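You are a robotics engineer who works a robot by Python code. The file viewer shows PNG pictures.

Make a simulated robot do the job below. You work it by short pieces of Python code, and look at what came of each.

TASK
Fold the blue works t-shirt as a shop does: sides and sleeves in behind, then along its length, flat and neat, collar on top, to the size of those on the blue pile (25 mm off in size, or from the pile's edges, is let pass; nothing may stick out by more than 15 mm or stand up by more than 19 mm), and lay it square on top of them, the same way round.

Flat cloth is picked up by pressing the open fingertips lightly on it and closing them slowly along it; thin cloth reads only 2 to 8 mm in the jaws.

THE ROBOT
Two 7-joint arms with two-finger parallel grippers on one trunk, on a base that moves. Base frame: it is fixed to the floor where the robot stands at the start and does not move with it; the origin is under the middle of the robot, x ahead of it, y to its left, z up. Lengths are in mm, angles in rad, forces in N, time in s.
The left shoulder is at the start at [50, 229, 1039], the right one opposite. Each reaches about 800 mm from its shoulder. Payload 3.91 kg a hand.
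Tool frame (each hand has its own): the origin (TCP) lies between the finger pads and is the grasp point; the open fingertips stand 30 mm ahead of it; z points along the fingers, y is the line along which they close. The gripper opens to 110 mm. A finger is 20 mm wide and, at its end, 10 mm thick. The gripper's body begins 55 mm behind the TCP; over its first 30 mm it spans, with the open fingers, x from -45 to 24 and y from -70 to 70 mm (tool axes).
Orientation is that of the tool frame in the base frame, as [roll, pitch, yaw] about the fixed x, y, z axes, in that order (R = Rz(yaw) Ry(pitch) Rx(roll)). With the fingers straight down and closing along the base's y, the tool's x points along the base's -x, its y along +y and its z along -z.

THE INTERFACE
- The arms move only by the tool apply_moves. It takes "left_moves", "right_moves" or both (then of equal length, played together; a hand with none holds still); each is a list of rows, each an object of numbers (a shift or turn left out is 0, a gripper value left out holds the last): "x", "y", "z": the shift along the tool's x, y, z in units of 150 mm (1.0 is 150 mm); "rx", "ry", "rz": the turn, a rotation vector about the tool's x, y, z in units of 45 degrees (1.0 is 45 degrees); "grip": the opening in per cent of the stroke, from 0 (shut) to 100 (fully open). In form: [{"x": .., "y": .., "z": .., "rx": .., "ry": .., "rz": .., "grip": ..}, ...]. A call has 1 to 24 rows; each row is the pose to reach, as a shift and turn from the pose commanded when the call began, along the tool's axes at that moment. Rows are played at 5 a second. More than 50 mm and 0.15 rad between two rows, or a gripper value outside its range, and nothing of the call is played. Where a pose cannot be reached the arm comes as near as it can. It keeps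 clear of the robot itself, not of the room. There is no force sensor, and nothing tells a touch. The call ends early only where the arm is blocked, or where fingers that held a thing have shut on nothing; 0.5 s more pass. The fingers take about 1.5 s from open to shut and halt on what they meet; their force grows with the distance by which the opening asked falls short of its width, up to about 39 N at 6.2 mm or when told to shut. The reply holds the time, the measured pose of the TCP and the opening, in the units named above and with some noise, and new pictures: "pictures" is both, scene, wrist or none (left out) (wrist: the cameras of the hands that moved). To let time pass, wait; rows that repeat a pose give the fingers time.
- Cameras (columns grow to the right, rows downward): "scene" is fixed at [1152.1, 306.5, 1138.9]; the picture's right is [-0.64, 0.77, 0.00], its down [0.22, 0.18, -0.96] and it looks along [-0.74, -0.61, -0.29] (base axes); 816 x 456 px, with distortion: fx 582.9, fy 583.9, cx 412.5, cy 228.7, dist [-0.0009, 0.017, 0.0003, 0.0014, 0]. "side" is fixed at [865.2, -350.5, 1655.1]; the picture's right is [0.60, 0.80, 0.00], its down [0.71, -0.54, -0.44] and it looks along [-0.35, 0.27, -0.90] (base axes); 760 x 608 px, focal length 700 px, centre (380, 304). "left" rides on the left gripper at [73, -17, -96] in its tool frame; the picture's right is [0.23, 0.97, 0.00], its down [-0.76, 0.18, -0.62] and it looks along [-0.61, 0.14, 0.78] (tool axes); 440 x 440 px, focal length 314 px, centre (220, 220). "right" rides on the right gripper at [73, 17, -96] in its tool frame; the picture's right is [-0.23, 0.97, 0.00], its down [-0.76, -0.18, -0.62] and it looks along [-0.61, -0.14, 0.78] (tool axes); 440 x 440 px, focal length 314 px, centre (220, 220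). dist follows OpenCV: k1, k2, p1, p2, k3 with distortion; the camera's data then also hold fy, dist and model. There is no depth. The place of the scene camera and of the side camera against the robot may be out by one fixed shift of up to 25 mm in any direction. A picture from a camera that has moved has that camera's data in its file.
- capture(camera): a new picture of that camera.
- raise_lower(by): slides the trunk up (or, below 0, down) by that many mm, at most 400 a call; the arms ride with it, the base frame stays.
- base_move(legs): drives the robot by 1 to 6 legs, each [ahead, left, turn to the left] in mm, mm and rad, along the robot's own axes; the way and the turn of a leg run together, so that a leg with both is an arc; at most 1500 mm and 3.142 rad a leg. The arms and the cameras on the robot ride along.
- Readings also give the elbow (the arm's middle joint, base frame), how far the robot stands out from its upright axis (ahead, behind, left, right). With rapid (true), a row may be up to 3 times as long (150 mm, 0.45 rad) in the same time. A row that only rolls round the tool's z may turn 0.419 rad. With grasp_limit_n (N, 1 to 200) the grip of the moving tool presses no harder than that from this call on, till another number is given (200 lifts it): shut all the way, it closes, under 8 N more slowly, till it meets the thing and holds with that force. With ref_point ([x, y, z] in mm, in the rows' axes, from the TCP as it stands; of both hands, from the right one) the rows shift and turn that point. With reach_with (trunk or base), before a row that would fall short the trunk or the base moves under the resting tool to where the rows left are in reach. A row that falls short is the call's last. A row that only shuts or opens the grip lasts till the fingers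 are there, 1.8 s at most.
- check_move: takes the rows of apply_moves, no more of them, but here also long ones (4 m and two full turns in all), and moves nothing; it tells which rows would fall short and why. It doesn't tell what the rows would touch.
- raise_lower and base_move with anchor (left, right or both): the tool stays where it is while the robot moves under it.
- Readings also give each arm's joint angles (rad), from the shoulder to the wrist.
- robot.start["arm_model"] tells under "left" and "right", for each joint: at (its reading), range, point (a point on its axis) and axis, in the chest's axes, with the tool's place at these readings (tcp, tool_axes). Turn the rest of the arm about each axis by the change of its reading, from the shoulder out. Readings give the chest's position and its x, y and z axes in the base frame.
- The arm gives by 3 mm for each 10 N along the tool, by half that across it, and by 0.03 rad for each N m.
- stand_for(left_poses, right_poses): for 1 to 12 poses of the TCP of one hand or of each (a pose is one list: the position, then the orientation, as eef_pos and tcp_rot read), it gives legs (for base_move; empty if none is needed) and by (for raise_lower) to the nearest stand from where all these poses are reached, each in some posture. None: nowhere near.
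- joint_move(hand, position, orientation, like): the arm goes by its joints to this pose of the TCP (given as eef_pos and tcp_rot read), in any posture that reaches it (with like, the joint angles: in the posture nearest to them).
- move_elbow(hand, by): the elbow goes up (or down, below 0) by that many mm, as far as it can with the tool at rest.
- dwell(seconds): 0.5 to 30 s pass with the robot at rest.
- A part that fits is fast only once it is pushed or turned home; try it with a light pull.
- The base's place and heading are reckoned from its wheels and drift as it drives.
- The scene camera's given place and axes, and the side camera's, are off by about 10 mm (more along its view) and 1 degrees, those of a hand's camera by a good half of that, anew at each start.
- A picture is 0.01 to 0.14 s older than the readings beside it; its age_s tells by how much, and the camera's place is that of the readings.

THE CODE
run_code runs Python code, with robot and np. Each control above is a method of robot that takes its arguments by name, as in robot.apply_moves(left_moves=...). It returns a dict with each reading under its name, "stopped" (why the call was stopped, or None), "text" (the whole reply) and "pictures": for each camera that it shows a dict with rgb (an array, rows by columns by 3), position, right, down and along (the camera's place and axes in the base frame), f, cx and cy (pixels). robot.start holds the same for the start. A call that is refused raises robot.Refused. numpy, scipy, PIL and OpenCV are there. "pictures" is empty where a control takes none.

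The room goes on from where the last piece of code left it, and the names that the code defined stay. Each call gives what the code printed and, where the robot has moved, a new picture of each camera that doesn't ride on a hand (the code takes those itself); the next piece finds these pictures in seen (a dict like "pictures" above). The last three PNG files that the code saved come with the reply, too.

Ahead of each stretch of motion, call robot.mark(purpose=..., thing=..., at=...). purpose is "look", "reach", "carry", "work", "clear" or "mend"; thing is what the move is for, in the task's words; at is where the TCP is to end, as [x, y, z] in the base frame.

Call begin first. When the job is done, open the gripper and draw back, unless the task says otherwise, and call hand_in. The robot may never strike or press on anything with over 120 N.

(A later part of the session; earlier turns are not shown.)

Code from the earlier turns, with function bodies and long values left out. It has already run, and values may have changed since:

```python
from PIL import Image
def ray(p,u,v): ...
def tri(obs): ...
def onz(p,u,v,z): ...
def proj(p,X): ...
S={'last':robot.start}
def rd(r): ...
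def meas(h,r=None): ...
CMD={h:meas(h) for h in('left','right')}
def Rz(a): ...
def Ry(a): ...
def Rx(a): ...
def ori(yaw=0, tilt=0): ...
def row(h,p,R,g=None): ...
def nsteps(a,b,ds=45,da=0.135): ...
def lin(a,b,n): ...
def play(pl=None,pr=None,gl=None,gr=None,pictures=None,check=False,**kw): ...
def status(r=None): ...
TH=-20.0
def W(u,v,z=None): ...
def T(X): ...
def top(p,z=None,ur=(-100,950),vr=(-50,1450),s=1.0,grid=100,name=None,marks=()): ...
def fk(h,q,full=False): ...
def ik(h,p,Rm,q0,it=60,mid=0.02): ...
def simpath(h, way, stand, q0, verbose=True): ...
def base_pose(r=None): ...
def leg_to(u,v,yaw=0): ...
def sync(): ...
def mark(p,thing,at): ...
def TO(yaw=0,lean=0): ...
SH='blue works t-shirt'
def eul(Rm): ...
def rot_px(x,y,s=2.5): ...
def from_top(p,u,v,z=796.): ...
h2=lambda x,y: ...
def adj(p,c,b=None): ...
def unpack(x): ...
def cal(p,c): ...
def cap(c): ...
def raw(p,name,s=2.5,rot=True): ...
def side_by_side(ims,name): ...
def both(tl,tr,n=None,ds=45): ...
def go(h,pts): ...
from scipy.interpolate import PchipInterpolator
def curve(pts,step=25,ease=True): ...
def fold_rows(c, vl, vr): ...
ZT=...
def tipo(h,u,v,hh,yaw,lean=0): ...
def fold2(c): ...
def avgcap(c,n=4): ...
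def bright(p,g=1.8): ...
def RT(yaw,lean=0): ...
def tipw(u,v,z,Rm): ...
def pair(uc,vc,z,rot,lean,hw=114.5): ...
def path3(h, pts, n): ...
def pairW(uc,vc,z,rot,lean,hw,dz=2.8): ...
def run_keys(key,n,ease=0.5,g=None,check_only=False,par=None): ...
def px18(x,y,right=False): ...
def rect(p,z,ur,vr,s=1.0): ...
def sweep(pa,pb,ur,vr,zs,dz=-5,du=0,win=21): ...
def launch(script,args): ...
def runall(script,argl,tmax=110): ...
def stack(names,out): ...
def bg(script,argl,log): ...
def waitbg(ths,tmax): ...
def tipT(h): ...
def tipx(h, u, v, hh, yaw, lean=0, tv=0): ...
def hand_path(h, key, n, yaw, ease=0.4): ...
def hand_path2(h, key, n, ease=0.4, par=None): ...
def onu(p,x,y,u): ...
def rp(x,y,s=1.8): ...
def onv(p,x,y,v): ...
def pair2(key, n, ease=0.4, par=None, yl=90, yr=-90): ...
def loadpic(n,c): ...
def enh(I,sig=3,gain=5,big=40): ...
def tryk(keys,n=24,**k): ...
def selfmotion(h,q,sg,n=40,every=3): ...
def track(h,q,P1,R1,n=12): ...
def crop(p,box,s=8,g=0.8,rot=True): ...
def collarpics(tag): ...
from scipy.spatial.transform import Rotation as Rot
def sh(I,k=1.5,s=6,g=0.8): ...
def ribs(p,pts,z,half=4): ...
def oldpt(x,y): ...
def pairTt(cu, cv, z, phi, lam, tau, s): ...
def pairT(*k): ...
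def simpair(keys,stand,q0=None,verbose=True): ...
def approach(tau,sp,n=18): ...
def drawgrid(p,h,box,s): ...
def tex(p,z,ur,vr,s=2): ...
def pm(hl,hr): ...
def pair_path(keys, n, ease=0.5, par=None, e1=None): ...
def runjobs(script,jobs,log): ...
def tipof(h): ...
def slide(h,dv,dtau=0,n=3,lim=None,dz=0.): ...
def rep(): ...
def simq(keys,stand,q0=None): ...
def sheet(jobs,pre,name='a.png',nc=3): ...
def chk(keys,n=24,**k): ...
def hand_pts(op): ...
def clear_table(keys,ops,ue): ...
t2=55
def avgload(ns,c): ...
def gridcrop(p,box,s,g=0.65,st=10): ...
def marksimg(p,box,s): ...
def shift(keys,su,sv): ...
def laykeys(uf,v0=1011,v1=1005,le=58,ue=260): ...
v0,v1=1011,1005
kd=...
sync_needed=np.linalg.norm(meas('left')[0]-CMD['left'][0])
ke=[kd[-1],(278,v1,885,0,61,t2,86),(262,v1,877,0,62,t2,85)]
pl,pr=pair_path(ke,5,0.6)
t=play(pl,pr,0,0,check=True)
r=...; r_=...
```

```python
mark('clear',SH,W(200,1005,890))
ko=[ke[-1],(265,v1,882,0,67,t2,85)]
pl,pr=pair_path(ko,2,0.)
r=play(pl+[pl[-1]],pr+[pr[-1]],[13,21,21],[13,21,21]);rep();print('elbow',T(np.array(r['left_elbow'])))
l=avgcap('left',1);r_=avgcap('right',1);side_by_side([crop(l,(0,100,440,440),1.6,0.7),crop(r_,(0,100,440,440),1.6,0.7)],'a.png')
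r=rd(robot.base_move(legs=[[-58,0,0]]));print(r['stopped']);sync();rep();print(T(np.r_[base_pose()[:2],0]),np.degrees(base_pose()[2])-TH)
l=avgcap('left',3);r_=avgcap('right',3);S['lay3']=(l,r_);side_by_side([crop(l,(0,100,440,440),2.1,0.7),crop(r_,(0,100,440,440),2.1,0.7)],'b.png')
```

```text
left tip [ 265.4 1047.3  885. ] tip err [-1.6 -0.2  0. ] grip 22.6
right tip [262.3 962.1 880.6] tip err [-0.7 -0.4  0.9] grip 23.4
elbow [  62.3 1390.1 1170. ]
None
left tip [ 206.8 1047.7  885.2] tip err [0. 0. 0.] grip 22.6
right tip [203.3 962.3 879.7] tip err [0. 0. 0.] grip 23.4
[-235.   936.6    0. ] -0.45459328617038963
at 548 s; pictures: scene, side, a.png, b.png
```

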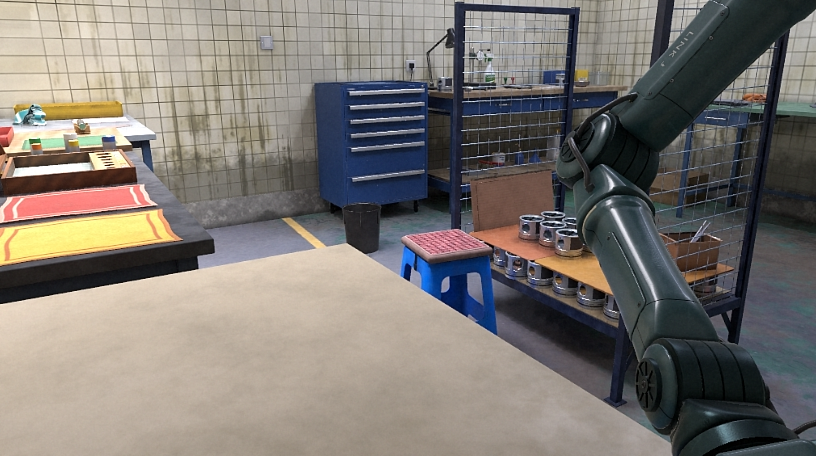

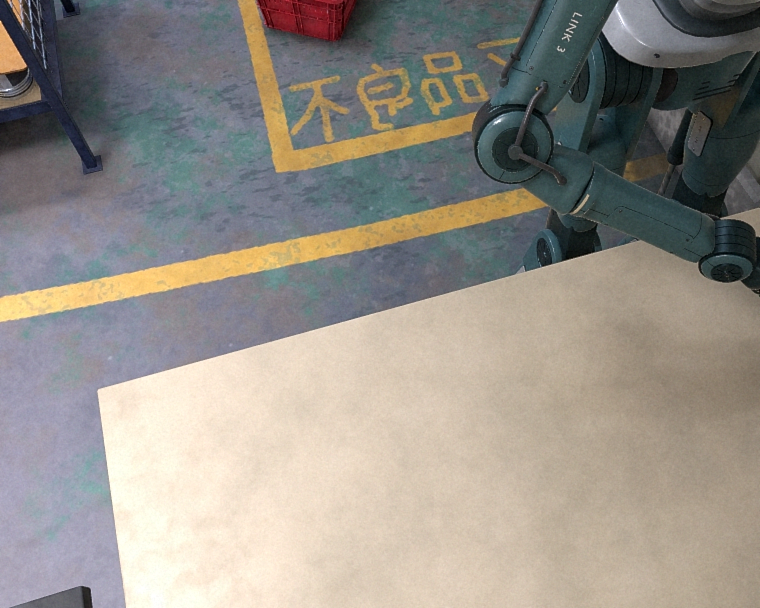

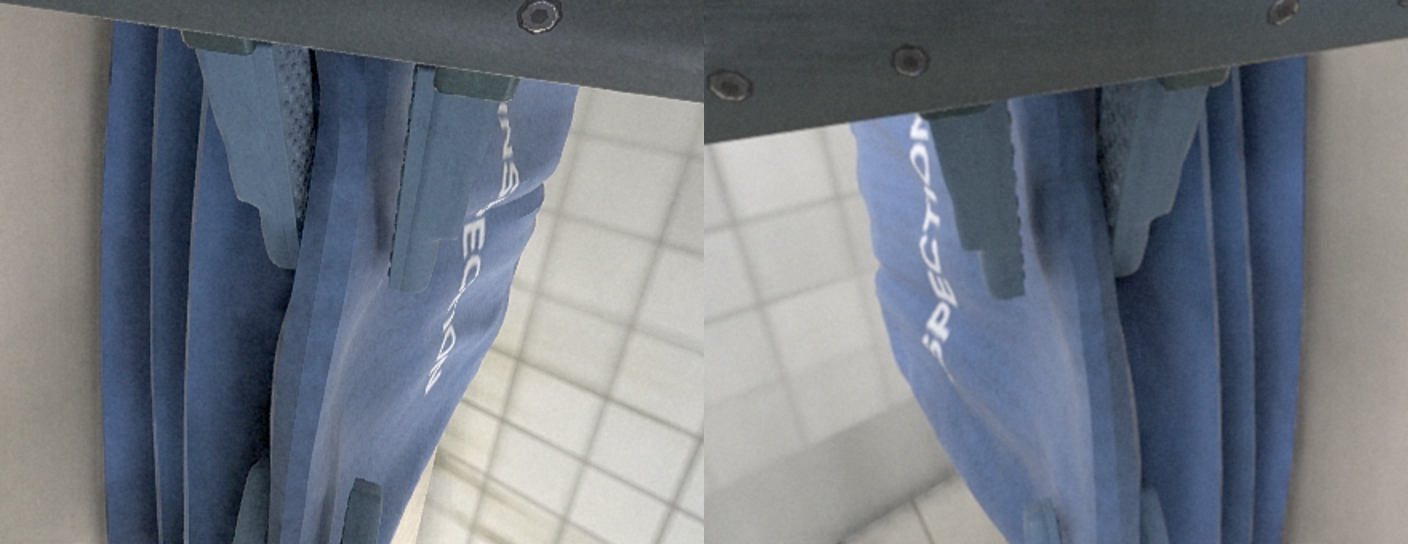

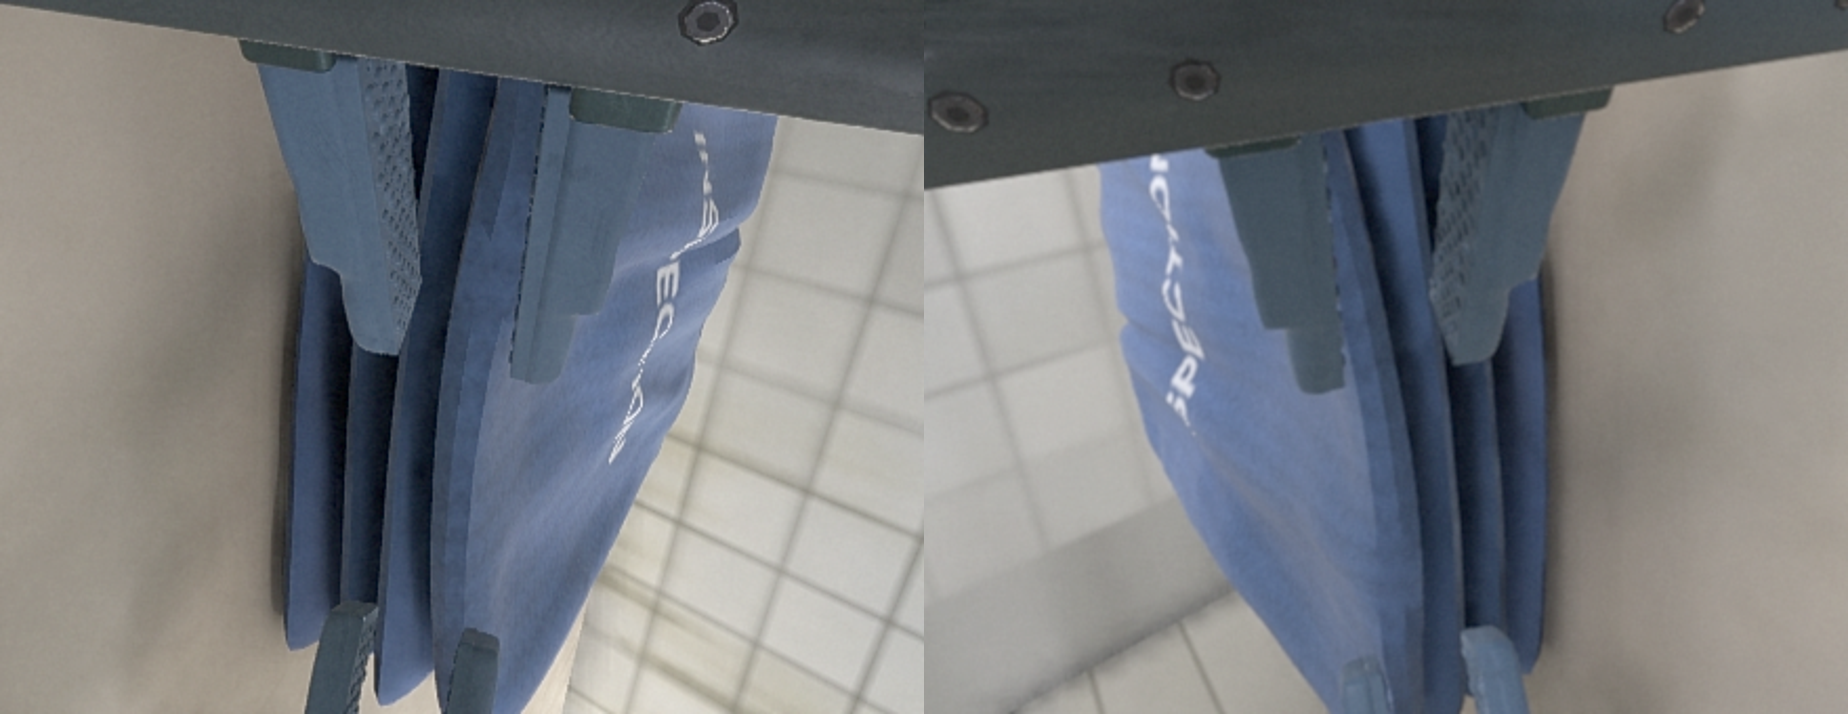

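```python
mark('look',SH,W(330,1005,1180))
r=rd(robot.base_move(legs=[[-15,-65,0]]));print(r['stopped']);sync();rep();print(T(np.r_[base_pose()[:2],0]),np.degrees(base_pose()[2])-TH)
c=(T(tipof('left'))+T(tipof('right')))/2
kc=(c[0],c[1],c[2]-.35,0,67,t2,85)
kv=[kc,(c[0]+3,c[1]+3,950,0,58,48,100),(250,975,1060,0,38,30,140),(330,1005,1150,0,16,15,172)]
pl,pr=pair_path(kv,16,0.7,e1=[(0,0,0),(0,0,0)]);G=list(np.linspace(25,100,16))
t=play(pl,pr,G,G,check=True);print(t[:400])
if 'fall short' not in t:
    r=play(pl,pr,G,G);rep();print('elbow',T(np.array(r['left_elbow'])),r['left_joint angles'],r['right_joint angles'])
    l=avgcap('left',6);r_=avgcap('right',6);S['insp1']=(l,r_);side_by_side([crop(l,(0,100,440,440),2.1,0.7),crop(r_,(0,100,440,440),2.1,0.7)],'b.png')
    side_by_side([top(l,878,(180,660),(900,1220),2.2,50),top(r_,873,(180,660),(790,1110),2.2,50)],'a.png')
```

```text
None
left tip [191.6 980.8 885.4] tip err [0. 0. 0.] grip 22.6
right tip [187.7 895.3 879.6] tip err [0. 0. 0.] grip 23.4
[-252.9  870.2    0. ] -0.22541016811806003
left hand would fall short: row 9, 10, 11, 12, 13, 14, 15, 16 (row 9: joint 3, 7 at its end (1 is at the shoulder); short by 16.0 mm and 0.052 rad; another posture of the arm reaches the last pose; with reach_with the robot looks for a place from which the rows are in reach)
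at 549 s; pictures: scene, side
```

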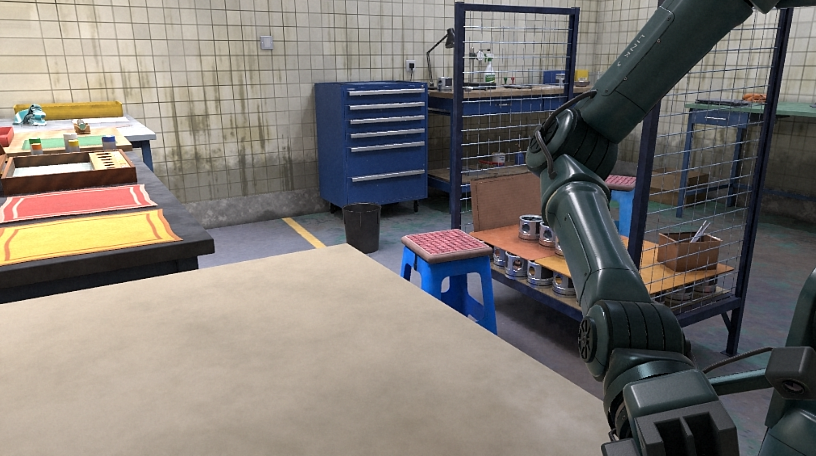

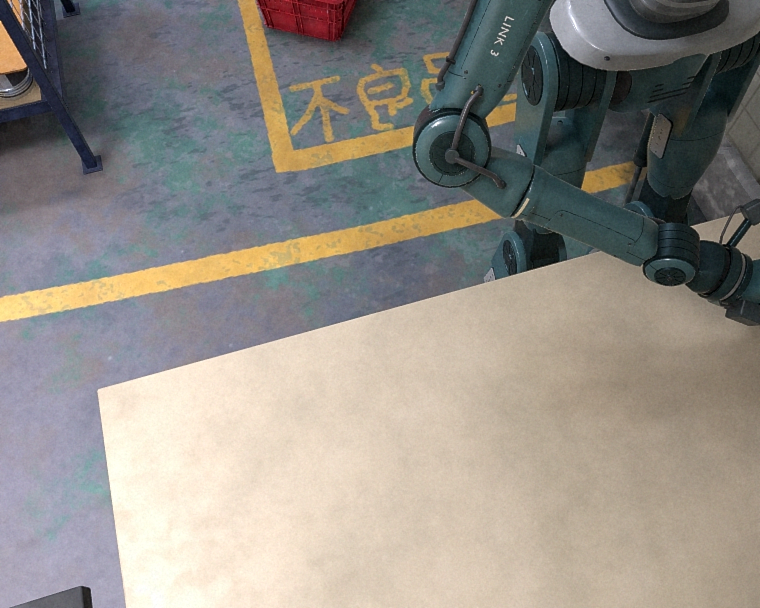

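```python
import inspect
status()
```

```text
left [911.  423.6 892.2] err [0. 0. 0.] ang 0.0 grip 22.6 q [1.114, 0.873, -2.183, 1.658, -1.885, -0.658, -1.408] elb [842.9, 788.0, 1171.1]
right [861.4 298.3 886.3] err [0. 0. 0.] ang 0.0 grip 23.4 q [0.403, 0.586, -1.201, 1.632, -2.604, -0.063, -1.162] elb [483.1, 24.9, 1031.0]
t 548.9 base [462.0, 443.2, -0.353] chest [463.7, 441.0, 1274.6]
at 549 s; pictures: none, as the robot has not moved
```

```python
print(kc, kv)
for nm,keys in dict(
 a=[kc,(185,941,950,0,62,52,110),(200,975,1050,0,55,45,200),(230,1005,1130,0,45,35,300)],
 b=[kc,(185,941,950,0,62,55,110),(200,975,1050,0,50,50,200),(250,1005,1130,0,35,45,300)],
 c=[kc,(185,941,950,0,62,45,110),(200,975,1050,0,58,25,200),(230,1005,1130,0,50,5,300)],
 d=[kc,(185,941,950,0,55,55,110),(220,975,1050,0,35,50,200),(300,1005,1130,0,15,40,260)],
 e=[kc,(185,941,950,0,67,55,110),(200,975,1050,0,67,55,200),(230,1005,1130,0,60,50,300)]).items():
    pl,pr=pair_path(keys,20,0.3)
    print(nm,play(pl,pr,100,100,check=True)[:420]);print()
print(robot.start['arm_model']['left'])
selfmotion('left',np.array(S['last']['left_joint angles']),-1,30,3)
```

```text
(np.float64(189.63390252620206), np.float64(938.0211676613114), np.float64(882.1377436412425), 0, 67, 55, 85) [(np.float64(189.63390252620206), np.float64(938.0211676613114), np.float64(882.1377436412425), 0, 67, 55, 85), (np.float64(192.63390252620206), np.float64(941.0211676613114), 950, 0, 58, 48, 100), (250, 975, 1060, 0, 38, 30, 140), (330, 1005, 1150, 0, 16, 15, 172)]
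a left hand would fall short: row 14, 15, 16, 17, 18, 19, 20 (row 14: joint 3, 5 at its end (1 is at the shoulder); short by 18.0 mm and 0.035 rad; another posture of the arm reaches the last pose; with reach_with the robot looks for a place from which the rows are in reach)

b left hand would fall short: row 13, 14, 15, 16, 17, 18, 19, 20 (row 13: joint 3, 5 at its end (1 is at the shoulder); short by 20.0 mm and 0.035 rad; another posture of the arm reaches the last pose; with reach_with the robot looks for a place from which the rows are in reach)

c every row is in reach

d left hand would fall short: row 11, 12, 13, 14, 15, 16, 17, 18, 19, 20 (row 11: joint 3, 5 at its end (1 is at the shoulder); short by 20.0 mm and 0.052 rad; another posture of the arm reaches the last pose; with reach_with the robot looks for a place from which the rows are in reach)

e left hand would fall short: row 16, 17, 18, 19, 20 (row 16: joint 3, 5 at its end (1 is at the shoulder); short by 7.0 mm and 0.017 rad; another posture of the arm reaches the last pose; with reach_with the robot looks for a place from which the rows are in reach)

{'at': [2.29598, 0.355, -1.81619, 1.41686, -0.91159, 1.7078, -2.12023], 'range': [[-1.15192, 2.96706], [-0.40143, 2.56563], [-2.56563, 2.56563], [0.03491, 2.51327], [-2.86234, 2.86234], [-2.00713, 2.00713], [-3.00197, 3.00197]], 'point': [[50.0, 164.6, 0.0], [50.0, 229.0, 0.0], [115.3, 261.3, 57.8], [275.8, 318.5, 193.6], [338.0, 247.0, 218.9], [443.3, 74.5, 246.8], [443.3, 74.6, 191.8]], 'axis': [[0.0, -1.0, 0.0], [-0.6633, 0.0, 0.7484], [-0.7017, -0.3475, -0.6219], [0.5802, 0.2278, -0.782], [-0.5161, 0.8455, -0.1366], [0.8534, 0.5212, 0.0018], [-0.0015, -0.001, 1.0]], 'slides': [False, False, False, False, False, False, False], 'tcp': [443.5, 74.7, 56.8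], 'tool_axes': [[-1.0, 0.0012, -0.0015], [0.0012, 1.0, 0.001], [0.0015, 0.001, -1.0]]}
   [ 1.1  0.9 -2.1  1.7 -1.9 -0.6 -1.4] [ 226.  460. -110.]
   [ 0.9  0.9 -1.9  1.7 -2.1 -0.5 -1.3] [ 202.  468. -128.]
   [ 0.7  1.  -1.7  1.7 -2.3 -0.4 -1.2] [ 181.  471. -145.]
   [ 0.6  1.  -1.5  1.7 -2.5 -0.4 -1. ] [ 163.  471. -159.]
   [ 0.5  0.9 -1.3  1.7 -2.8 -0.3 -0.8] [ 147.  468. -173.]
   [ 0.4  0.9 -1.2  1.7 -3.  -0.3 -0.6] [ 132.  465. -185.]
   [ 0.3  0.9 -1.   1.7 -3.2 -0.3 -0.4] [ 119.  459. -197.]
   [ 0.2  0.8 -0.9  1.7 -3.5 -0.3 -0.2] [ 106.  452. -209.]
   [ 0.1  0.8 -0.8  1.7 -3.8 -0.4 -0.1] [  91.  442. -222.]
   [ 0.   0.7 -0.6  1.7 -4.  -0.5  0.1] [  75.  427. -238.]
at 549 s; pictures: scene, side
```

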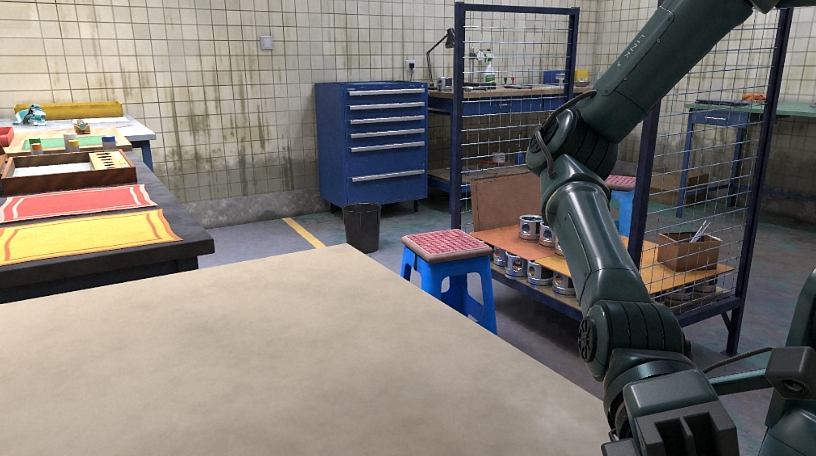

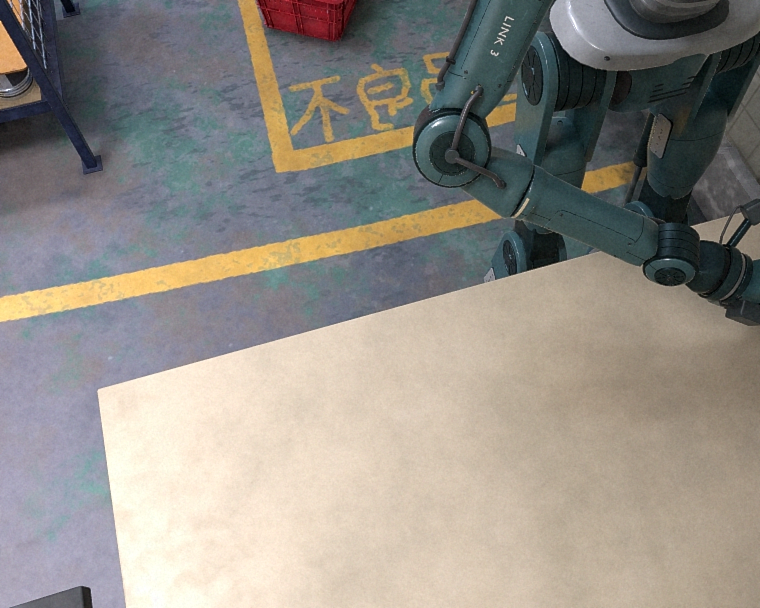

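```python
bp=base_pose();print(bp)
ch=T(np.array(S['last']['chest']['position']) if isinstance(S['last'].get('chest'),dict) else np.array([463.7,441.0,1274.6]));print(ch)
stand=(ch[0],ch[1],ch[2],-0.2)
for keys in ([kc,(185,941,950,0,62,45,110),(205,975,1050,0,52,22,190),(260,1005,1130,0,35,3,260)],
             [kc,(185,941,950,0,62,45,110),(215,975,1050,0,48,20,190),(300,1005,1130,0,25,0,260)]):
    pl,pr=pair_path(keys,20,0.3)
    print(play(pl,pr,100,100,check=True)[:420])
    simq([tuple(round(float(x)) for x in k) for k in keys[1:]],stand)
```

```text
[462.  443.2  -0.4]
[-250.5  868.7 1274.6]
every row is in reach
l (185, 941, 950) (62, 45) e0 m0.48 [1.0, 1.1, -1.9, 2.0, -1.3, -0.3, -2.0] [-73, 1369, 1195]
l (205, 975, 1050) (52, 22) e0 m0.01 [2.0, 1.2, -2.5, 2.4, 0.2, -0.6, -3.0] [-92, 1387, 1308]
l (260, 1005, 1130) (35, 3) e83 m0.00 [2.6, 0.9, -2.6, 2.1, 1.4, -0.7, -3.0] [-73, 1330, 1436]
r (185, 941, 950) (62, 45) e0 m0.26 [0.0, 0.4, -0.6, 2.0, -2.6, 0.5, -1.4] [-179, 537, 982]
r (205, 975, 1050) (52, 22) e30 m0.00 [0.6, 0.4, -1.0, 2.2, -2.9, 1.4, -0.6] [-32, 543, 1033]
r (260, 1005, 1130) (35, 3) e0 m0.23 [1.3, 0.2, -1.2, 1.8, -2.4, 1.8, -0.3] [96, 584, 1205]
right hand would fall short: row 18, 19, 20 (row 18: joint 7 at its end (1 is at the shoulder); short by 15.0 mm and 0.07 rad; another posture of the arm reaches the last pose; with reach_with the robot looks for a place from which the rows are in reach)
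l (185, 941, 950) (62, 45) e0 m0.48 [1.0, 1.1, -1.9, 2.0, -1.3, -0.3, -2.0] [-73, 1369, 1195]
l (215, 975, 1050) (48, 20) e0 m0.01 [2.1, 1.1, -2.5, 2.3, 0.4, -0.6, -3.0] [-72, 1375, 1333]
l (300, 1005, 1130) (25, 0) e83 m0.00 [2.2, 0.8, -2.3, 1.8, 1.6, -1.0, -3.0] [-21, 1320, 1398]
r (185, 941, 950) (62, 45) e0 m0.26 [0.0, 0.4, -0.6, 2.0, -2.6, 0.5, -1.4] [-179, 537, 982]
r (215, 975, 1050) (48, 20) e14 m0.00 [0.7, 0.4, -1.0, 2.2, -2.9, 1.5, -0.5] [-10, 548, 1047]
r (300, 1005, 1130) (25, 0) e0 m0.30 [1.5, 0.2, -1.3, 1.5, -2.1, 1.7, -0.4] [106, 604, 1246]
at 549 s; pictures: scene, side
```

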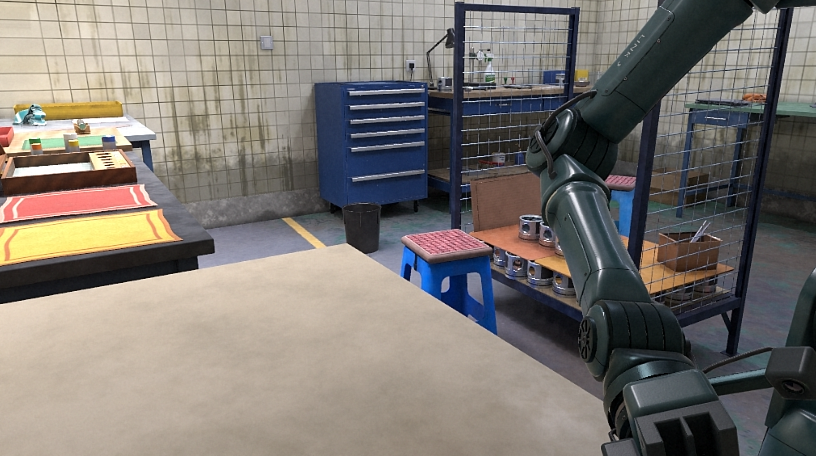

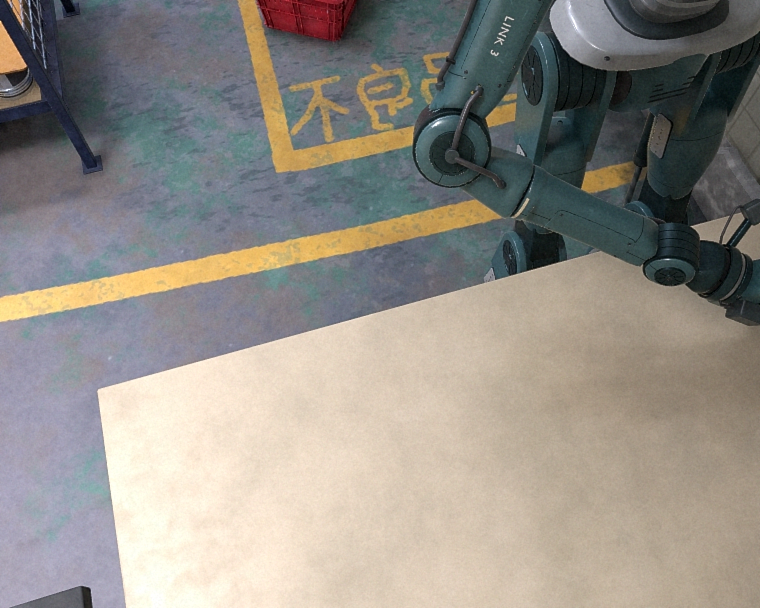

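```python
stand=(ch[0],ch[1],ch[2]+200,-0.2)
keys=[(190,938,1082,0,67,55,85),(210,945,1090,0,58,42,130),(260,960,1110,0,40,20,190),(310,980,1130,0,25,3,240)]
simq(keys,stand)
print({k:v for k,v in robot.start.items() if k not in('pictures','arm_model','text')}.keys())
print(robot.start['text'][:1500])
```

```text
l (190, 938, 1082) (67, 55) e0 m0.47 [1.1, 0.9, -2.1, 1.7, -1.9, -0.6, -1.4] [-24, 1329, 1364]
l (210, 945, 1090) (58, 42) e0 m0.69 [0.9, 1.0, -1.8, 1.8, -1.4, -0.3, -1.8] [-61, 1353, 1366]
l (260, 960, 1110) (40, 20) e0 m0.16 [1.7, 0.8, -2.4, 1.9, 0.1, -0.4, -2.7] [18, 1319, 1478]
l (310, 980, 1130) (25, 3) e76 m0.00 [2.0, 0.5, -2.6, 1.7, 1.4, -0.4, -3.0] [65, 1227, 1572]
r (190, 938, 1082) (67, 55) e0 m0.42 [0.4, 0.6, -1.2, 1.6, -2.4, -0.1, -1.3] [-88, 483, 1231]
r (210, 945, 1090) (58, 42) e0 m0.32 [0.1, 0.3, -0.6, 1.8, -2.5, 0.5, -1.5] [-169, 552, 1178]
r (260, 960, 1110) (40, 20) e10 m0.00 [0.4, 0.3, -0.8, 1.8, -2.9, 1.1, -0.8] [-70, 572, 1201]
r (310, 980, 1130) (25, 3) e0 m0.31 [1.0, 0.2, -1.2, 1.4, -2.6, 1.4, -0.5] [56, 596, 1305]
dict_keys(['stopped', 't', 'left_eef_pos', 'left_tcp_rot', 'left_grip_width', 'left_joint angles', 'left_elbow', 'right_eef_pos', 'right_tcp_rot', 'right_grip_width', 'right_joint angles', 'right_elbow', 'trunk travel left (down, up)', 'robot x, y, heading', 'stands out', 'chest position', 'chest axes'])
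t: 0.0
left_eef_pos: [443.6, 74.7, 1095.5]
left_tcp_rot: [3.14, 0.002, 3.14]
left_grip_width: 110.0
left_joint angles: [2.295, 0.354, -1.817, 1.417, -0.911, 1.709, -2.121]
left_elbow: [276.0, 319.1, 1232.1]
right_eef_pos: [384.0, -288.4, 1082.9]
right_tcp_rot: [3.131, 0.0, 3.14]
right_grip_width: 110.0
right_joint angles: [-0.279, 2.335, 0.628, 1.792, -0.799, 1.599, -2.55]
right_elbow: [126.9, -444.1, 1249.1]
trunk travel left (down, up): [-259.0, 244.0]
robot x, y, heading: [-0.9, 2.4, -0.001]
stands out: [490.0, 300.0, 390.0, 520.0]
chest position: [-0.2, -0.0, 1038.8]
chest axes: [[1.0, 0.0, 0.0], [0.0, 1.0, 0.0], [0.0, 0.0, 1.0]]
at 549 s; pictures: none, as the robot has not moved
```

```python
c=np.array([ch[0],ch[1],ch[2]]);Rb=Rz(-0.2)
q0=np.array(S['last']['left_joint angles'],float)
def tgt(h,k):
    p,Rm=pairTt(*k)[h];return (Rb.T@(p-c),Rb.T@Rm)
for kk in [(310,1005,1150,0,20,5,240),(300,1005,1150,0,22,12,200),(330,1005,1150,0,16,15,172)]:
  for seed in ([1.9,0.86,-1.55,1.97,-1.5,1.16,-0.5],[1.3,0.6,-1.3,1.8,-1.8,1.3,-0.8],[1.2,0.3,-1.2,1.7,-2.3,1.4,-0.5]):
    q1,e,a,mg,el=ik('left',*tgt('left',kk),np.array(seed),it=80)
    print(kk,np.round(q1,2),round(e,1),round(mg,2),np.round(Rb@el+c))
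q1,e,a,mg,el=ik('left',*tgt('left',(310,1005,1150,0,20,5,240)),np.array([1.3,0.6,-1.3,1.8,-1.8,1.3,-0.8]),it=80)
for t in np.linspace(0,1,11):
    q=q0+(q1-q0)*t;P,RR,pts,axs=fk('left',q,True)
    print(round(t,1),np.round(Rb@(P+30*RR[:,2])+c),np.round(Rb@RR[:,2],2),np.round(Rb@RR[:,0],2),np.round(Rb@pts[3]+c))
```

```text
(310, 1005, 1150, 0, 20, 5, 240) [ 1.8  0.9 -1.7  1.6 -1.6  1.4 -0.8] 0.0 0.66 [   0. 1329. 1327.]
(310, 1005, 1150, 0, 20, 5, 240) [ 1.7  0.9 -1.5  1.6 -1.6  1.4 -0.8] 0.0 0.58 [   5. 1329. 1304.]
(310, 1005, 1150, 0, 20, 5, 240) [ 1.6  0.9 -1.4  1.6 -1.7  1.5 -0.8] 0.0 0.54 [   7. 1329. 1293.]
(300, 1005, 1150, 0, 22, 12, 200) [ 1.8  1.  -1.6  1.7 -1.5  1.3 -0.8] 0.0 0.74 [ -11. 1341. 1315.]
(300, 1005, 1150, 0, 22, 12, 200) [ 1.6  1.  -1.4  1.7 -1.6  1.4 -0.8] 0.0 0.64 [  -5. 1339. 1286.]
(300, 1005, 1150, 0, 22, 12, 200) [ 1.5  0.9 -1.3  1.7 -1.7  1.4 -0.8] 0.0 0.59 [  -2. 1337. 1272.]
(330, 1005, 1150, 0, 16, 15, 172) [ 1.8  0.8 -1.6  1.5 -1.4  1.3 -1. ] 0.0 0.7 [  21. 1311. 1321.]
(330, 1005, 1150, 0, 16, 15, 172) [ 1.6  0.8 -1.4  1.5 -1.5  1.4 -1. ] 0.0 0.61 [  26. 1310. 1295.]
(330, 1005, 1150, 0, 16, 15, 172) [ 1.6  0.8 -1.3  1.5 -1.5  1.4 -0.9] 0.0 0.56 [  28. 1308. 1283.]
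0.0 [191. 980. 885.] [ 0.5 -0.8 -0.2] [-0.8 -0.6  0.3] [ -14. 1324. 1171.]
0.1 [227. 983. 891.] [ 0.5 -0.8 -0.3] [-0.7 -0.6  0.3] [  -8. 1324. 1183.]
0.2 [260. 990. 903.] [ 0.5 -0.7 -0.4] [-0.7 -0.7  0.3] [  -3. 1324. 1196.]
0.3 [ 288. 1001.  920.] [ 0.5 -0.7 -0.5] [-0.6 -0.7  0.3] [   1. 1325. 1209.]
0.4 [ 311. 1014.  942.] [ 0.5 -0.6 -0.6] [-0.5 -0.8  0.3] [   5. 1325. 1222.]
0.5 [ 328. 1030.  969.] [ 0.5 -0.5 -0.7] [-0.5 -0.8  0.3] [   7. 1326. 1236.]
0.6 [ 338. 1047. 1000.] [ 0.5 -0.4 -0.8] [-0.4 -0.9  0.2] [   9. 1327. 1250.]
0.7 [ 341. 1065. 1035.] [ 0.5 -0.3 -0.8] [-0.3 -0.9  0.2] [   9. 1327. 1263.]
0.8 [ 338. 1085. 1072.] [ 0.4 -0.2 -0.9] [-0.2 -1.   0.2] [   9. 1328. 1277.]
0.9 [ 327. 1104. 1112.] [ 0.4 -0.2 -0.9] [-0.1 -1.   0.1] [   7. 1329. 1291.]
1.0 [ 310. 1125. 1153.] [ 0.3 -0.1 -0.9] [-0.  -1.   0.1] [   5. 1329. 1304.]
at 549 s; pictures: none, as the robot has not moved
```

```python
def qpath(h,q0,q1,n,bump):
    out=[];P0,R0=fk(h,q0);p0=W(*(Rb@P0+c));e0=CMD[h][0]-p0;dR=Rot.from_matrix(CMD[h][1]@(Rz(TH)@Rb@R0).T).as_rotvec()
    ts=np.arange(1,n+1)/n;ts=0.6*ts+0.4*(1-np.cos(np.pi*ts))/2
    for t in ts:
        s=max(0,(t-0.08)/0.92)
        P,RR=fk(h,q0+(q1-q0)*s);X=Rb@P+c+bump(t)
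        out.append((W(*X)+e0*(1-t),Rot.from_rotvec(dR*(1-t)).as_matrix()@Rz(TH)@Rb@RR))
    return out
bump=lambda t: np.array([0,0,float(PchipInterpolator([0,0.12,0.3,0.7,1],[0,38,55,25,0])(t))])
kview=(330,1005,1150,0,16,5,240)
q1l,e,a,mg,el=ik('left',*tgt('left',kview),np.array([1.3,0.6,-1.3,1.8,-1.8,1.3,-0.8]),it=80)
pl=qpath('left',q0,q1l,20,bump)
_,pr=pair_path([kc,(192,935,950,0,58,48,100),(250,965,1060,0,38,28,160),kview],20,0.4)
print(play(pl,pr,100,100,check=True)[:600])
q=q0.copy()
for (p,Rm),(p2,R2) in zip(pl,pr):
    X=T(p);Rt=Rz(-TH)@Rm
    q,e,a,mg,el=ik('left',Rb.T@(X-c),Rb.T@Rt,q,it=25)
    print(np.round(T(p+30*Rm[:,2])),np.round(T(p2+30*R2[:,2])),np.round(q,1),round(e),np.round(Rb@el+c))
```

```text
every row is in reach
[192. 981. 898.] [188. 893. 891.] [ 1.   0.9 -2.   1.7 -2.  -0.6 -1.4] 0 [ -32. 1336. 1167.]
[192. 981. 911.] [188. 891. 903.] [ 1.   1.  -2.   1.7 -2.  -0.5 -1.3] 0 [ -43. 1344. 1168.]
[206. 982. 922.] [189. 889. 917.] [ 1.   1.  -1.9  1.8 -2.  -0.4 -1.3] 0 [ -44. 1347. 1174.]
[226. 985. 931.] [189. 887. 932.] [ 1.1  1.  -1.9  1.8 -2.  -0.3 -1.3] 0 [ -40. 1347. 1182.]
[247. 989. 940.] [190. 885. 948.] [ 1.1  1.  -1.9  1.8 -2.  -0.2 -1.2] 0 [ -32. 1346. 1192.]
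[269. 996. 951.] [193. 883. 964.] [ 1.2  1.  -1.9  1.8 -2.  -0.1 -1.2] 0 [ -22. 1343. 1207.]
[ 289. 1003.  960.] [199. 882. 981.] [ 1.3  0.9 -1.9  1.7 -1.9  0.  -1.2] 0 [  -9. 1338. 1224.]
[ 309. 1012.  970.] [207. 882. 997.] [ 1.4  0.9 -1.9  1.7 -1.8  0.2 -1.2] 0 [  -3. 1334. 1233.]
[ 326. 1023.  981.] [ 218.  883. 1014.] [ 1.4  0.9 -1.8  1.7 -1.7  0.3 -1.2] 0 [   1. 1331. 1234.]
[ 340. 1034.  993.] [ 229.  884. 1031.] [ 1.4  0.9 -1.8  1.6 -1.7  0.4 -1.2] 0 [   6. 1328. 1238.]
[ 351. 1045. 1006.] [ 241.  885. 1047.] [ 1.4  0.9 -1.7  1.6 -1.7  0.6 -1.2] 0 [  10. 1324. 1244.]
[ 359. 1057. 1022.] [ 251.  885. 1062.] [ 1.5  0.9 -1.7  1.6 -1.7  0.7 -1.1] 0 [  15. 1321. 1251.]
[ 363. 1068. 1039.] [ 262.  885. 1076.] [ 1.5  0.9 -1.7  1.6 -1.7  0.8 -1.1] 0 [  19. 1318. 1259.]
[ 364. 1078. 1057.] [ 273.  885. 1090.] [ 1.5  0.8 -1.6  1.5 -1.7  0.9 -1.1] 0 [  22. 1315. 1268.]
[ 362. 1088. 1075.] [ 283.  885. 1102.] [ 1.6  0.8 -1.6  1.5 -1.7  1.  -1. ] 0 [  24. 1313. 1277.]
[ 358. 1097. 1093.] [ 293.  885. 1114.] [ 1.6  0.8 -1.6  1.5 -1.6  1.1 -1. ] 0 [  25. 1312. 1287.]
[ 352. 1106. 1110.] [ 303.  885. 1124.] [ 1.7  0.8 -1.6  1.5 -1.6  1.2 -1. ] 0 [  25. 1311. 1296.]
[ 345. 1113. 1126.] [ 312.  885. 1133.] [ 1.7  0.8 -1.6  1.5 -1.6  1.3 -1. ] 0 [  24. 1310. 1306.]
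[ 337. 1119. 1140.] [ 321.  885. 1141.] [ 1.8  0.8 -1.6  1.5 -1.6  1.4 -0.9] 0 [  23. 1310. 1316.]
[ 330. 1125. 1153.] [ 328.  885. 1147.] [ 1.8  0.8 -1.6  1.5 -1.5  1.4 -0.9] 0 [  22. 1310. 1325.]
at 549 s; pictures: scene, side
```

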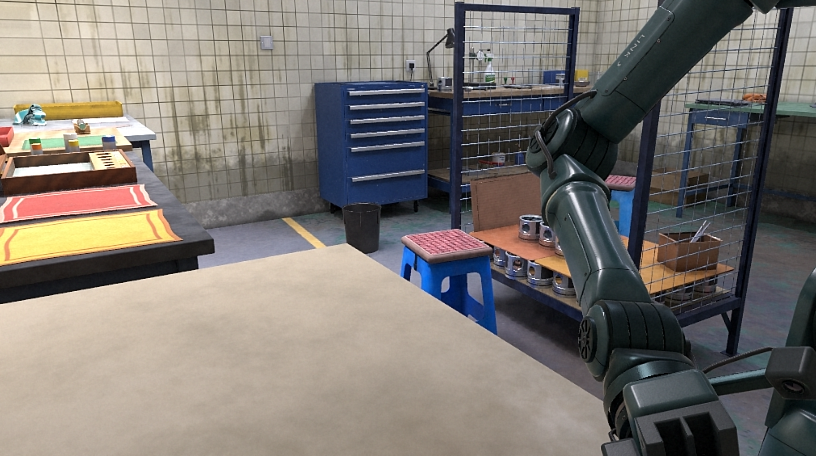

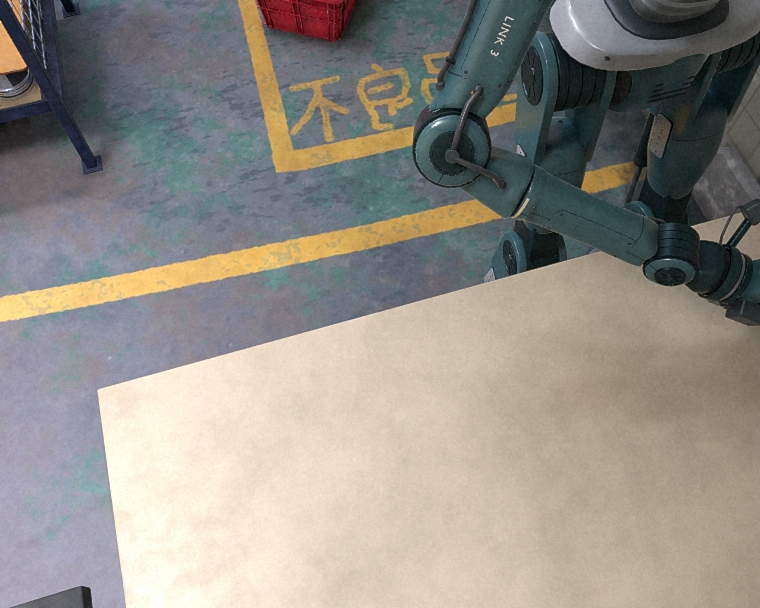

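```python
mark('clear','blue works t-shirt',pl[-1][0])
g=[21]*9+[30,40,50,60,70,80,90,100,100,100,100]
r=play(pl,pr,g,g)
status()
vl=avgcap('left',5);vr=avgcap('right',5)
a=top(vl,875,(170,660),(810,1200),1.6,50);b=top(vr,875,(170,660),(810,1200),1.6,50)
side_by_side([a,b]).save('insp_top.png') if 'list' in str(inspect.signature(side_by_side)) else None
I=Image.new('RGB',(a.width*2,a.height));I.paste(a,(0,0));I.paste(b,(a.width,0));I.save('insp_top.png')
I=Image.new('RGB',(1760,880));I.paste(Image.fromarray(vl['rgb']).resize((880,880),Image.BICUBIC),(0,0));I.paste(Image.fromarray(vr['rgb']).resize((880,880),Image.BICUBIC),(880,0));I.save('insp_raw.png')
```

```text
left [1090.5  489.4 1181.3] err [ 0.5  0.8 -0.4] ang 0.003 grip 110.0 q [2.15, 0.735, -2.183, 1.475, -1.22, 1.148, -0.974] elb [854.1, 751.0, 1397.1]
right [1005.3  259.4 1175.9] err [ 0.9  1.  -0.3] ang 0.003 grip 110.0 q [1.398, 0.028, -0.977, 1.187, -2.178, 1.799, -0.648] elb [723.0, 111.0, 1232.1]
t 553.6 base [462.0, 443.2, -0.353] chest [464.8, 442.4, 1275.1]
at 554 s; pictures: scene, side, insp_top.png, insp_raw.png
```

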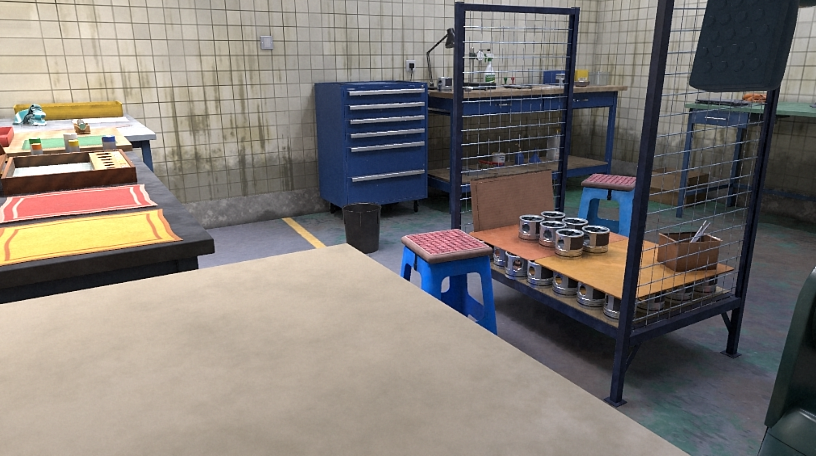

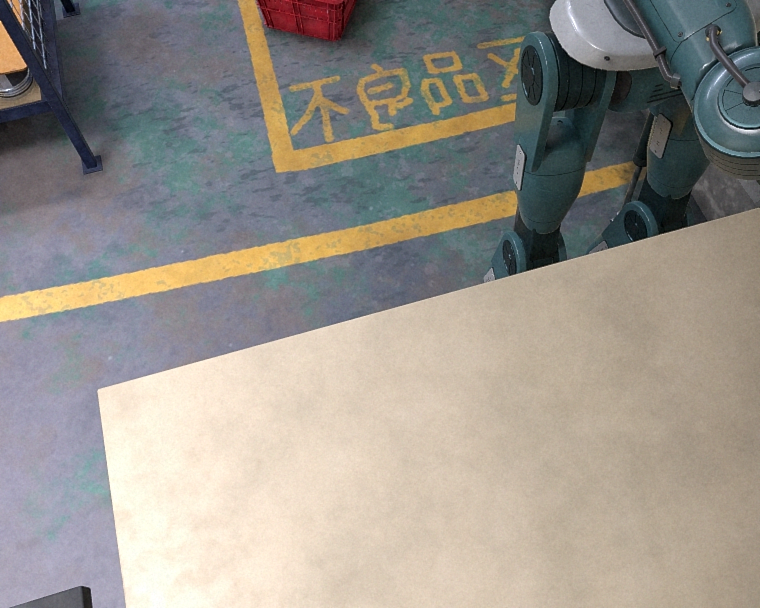

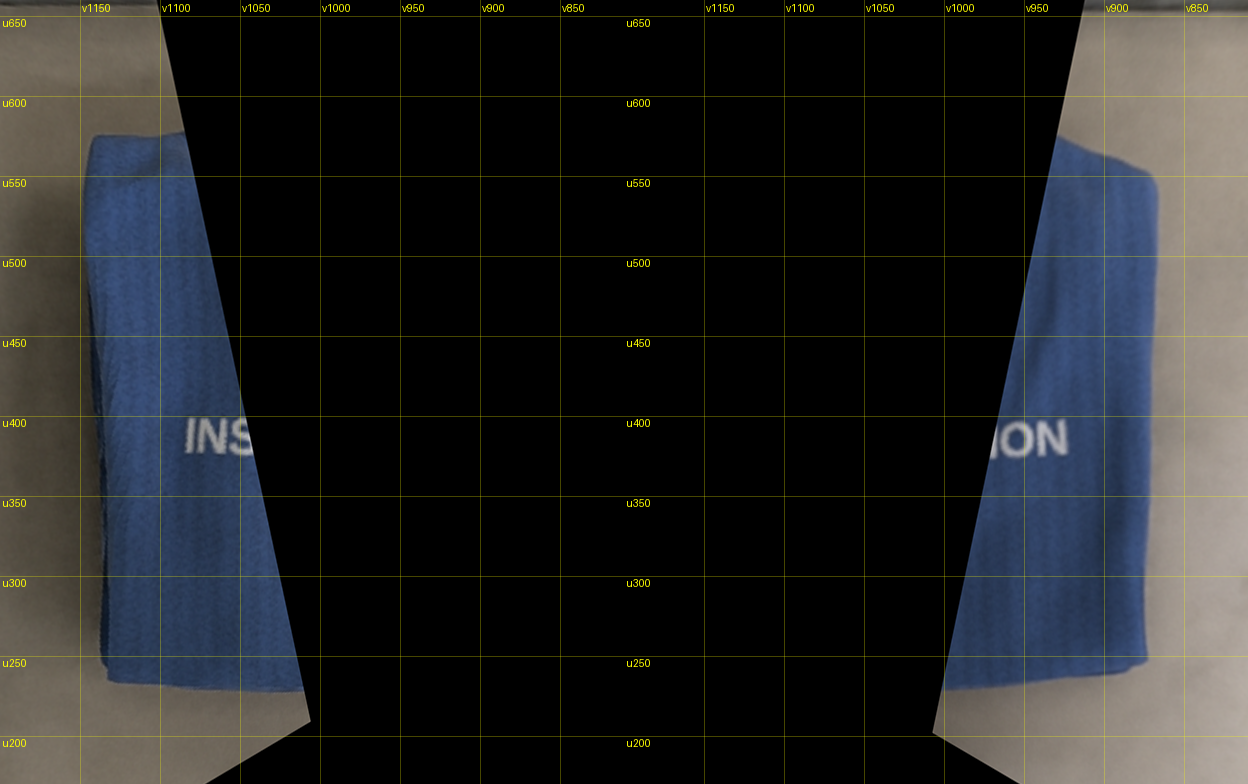

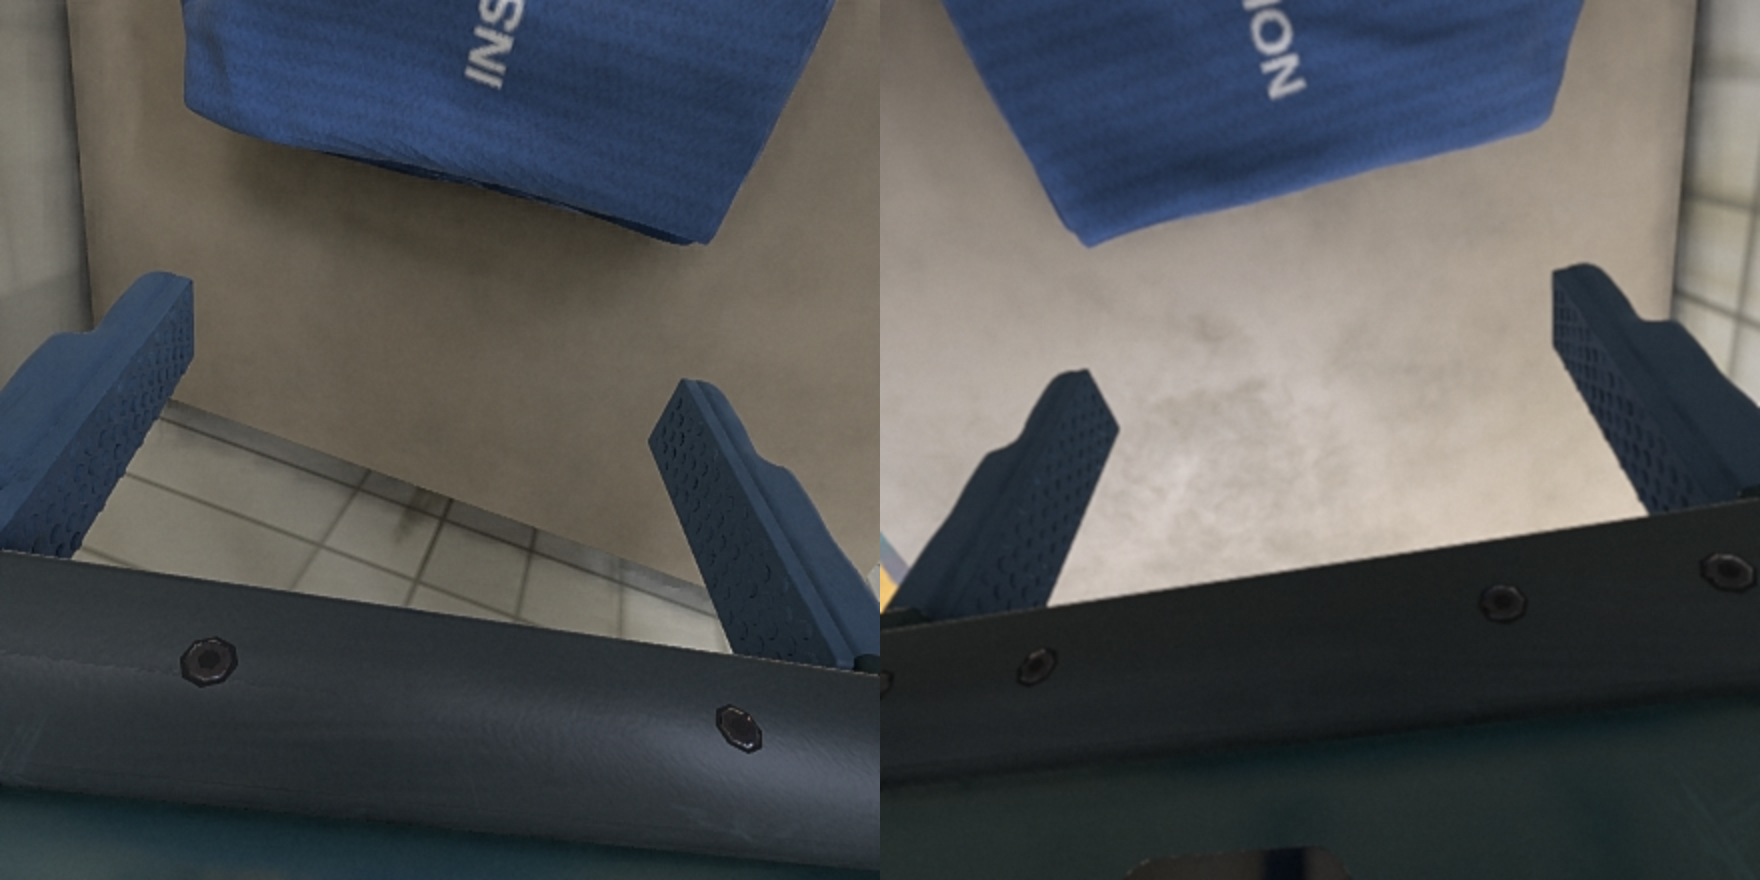

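```python
tl=(W(260,1140,1170),Rz(TH)@ori(-18,5));tr=(W(260,875,1170),Rz(TH)@ori(18,5))
print(np.round(Rz(-TH)@tl[1],2),np.round(Rz(-TH)@CMD['left'][1],2))
```

```text
[[-0.9  0.3  0.1]
 [ 0.3  0.9 -0. ]
 [-0.1  0.  -1. ]] [[-0.  -1.   0.3]
 [-1.   0.  -0.1]
 [ 0.1 -0.3 -1. ]]
at 554 s; pictures: none, as the robot has not moved
```

```python
kv2=(335,1005,1130,0,14,40,200)
simq([kv2],(ch[0],ch[1],ch[2],-0.2))
pl,pr=pair_path([kview,kv2],7,0.3)
t=play(pl,pr,100,100,check=True);print(t[:400])
```

```text
l (335, 1005, 1130) (14, 40) e0 m0.79 [1.7, 0.9, -1.8, 1.3, -0.8, 1.1, -1.5] [5, 1329, 1305]
r (335, 1005, 1130) (14, 40) e0 m0.66 [1.2, 0.3, -0.9, 1.3, -1.8, 1.3, -0.8] [88, 574, 1183]
every row is in reach
at 554 s; pictures: scene, side
```

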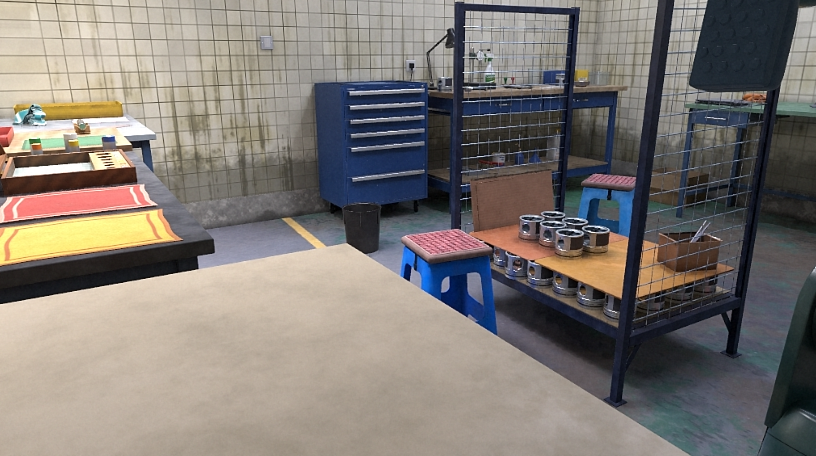

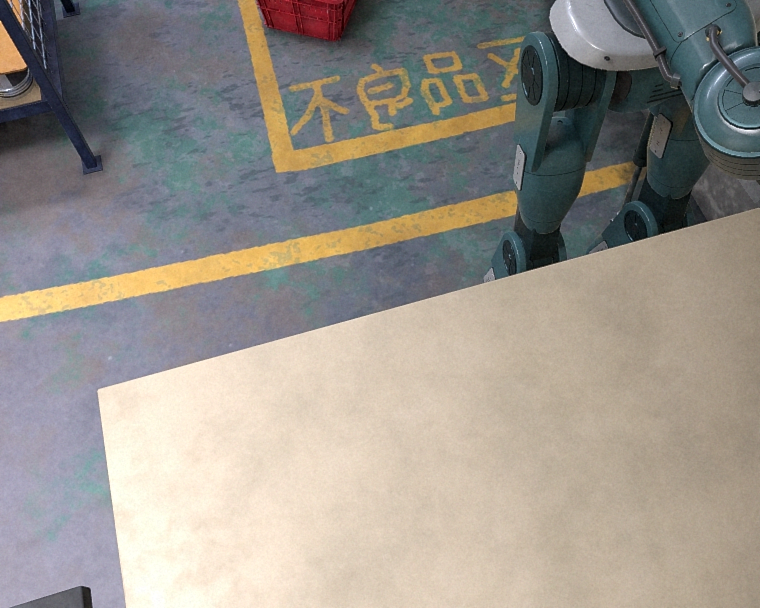

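```python
mark('look','blue works t-shirt',pl[-1][0])
r=play(pl,pr,100,100);status()
vl2=avgcap('left',8);vr2=avgcap('right',8)
a=top(vl2,875,(190,640),(820,1190),2.0,50);b=top(vr2,875,(190,640),(820,1190),2.0,50)
side_by_side([a,b],'insp_top.png')
side_by_side([Image.fromarray(p['rgb']).resize((880,880),Image.BICUBIC) for p in (vl2,vr2)],'insp_raw.png')
print(T(vl2['position']),T(vr2['position']))
```

```text
left [1096.7  483.7 1154.8] err [ 0.6  0.9 -0.5] ang 0.002 grip 110.0 q [1.801, 0.901, -1.885, 1.265, -0.738, 1.105, -1.508] elb [862.1, 786.1, 1317.2]
right [1013.1  259.6 1149. ] err [ 0.4  0.7 -0.7] ang 0.003 grip 110.0 q [1.122, 0.175, -0.719, 1.299, -1.927, 1.447, -0.862] elb [684.0, 74.1, 1155.0]
t 555.6 base [462.0, 443.2, -0.353] chest [464.6, 442.5, 1275.1]
[ 318.8 1127.9 1274.1] [ 316.3  879.3 1275. ]
at 556 s; pictures: scene, side, insp_top.png, insp_raw.png
```

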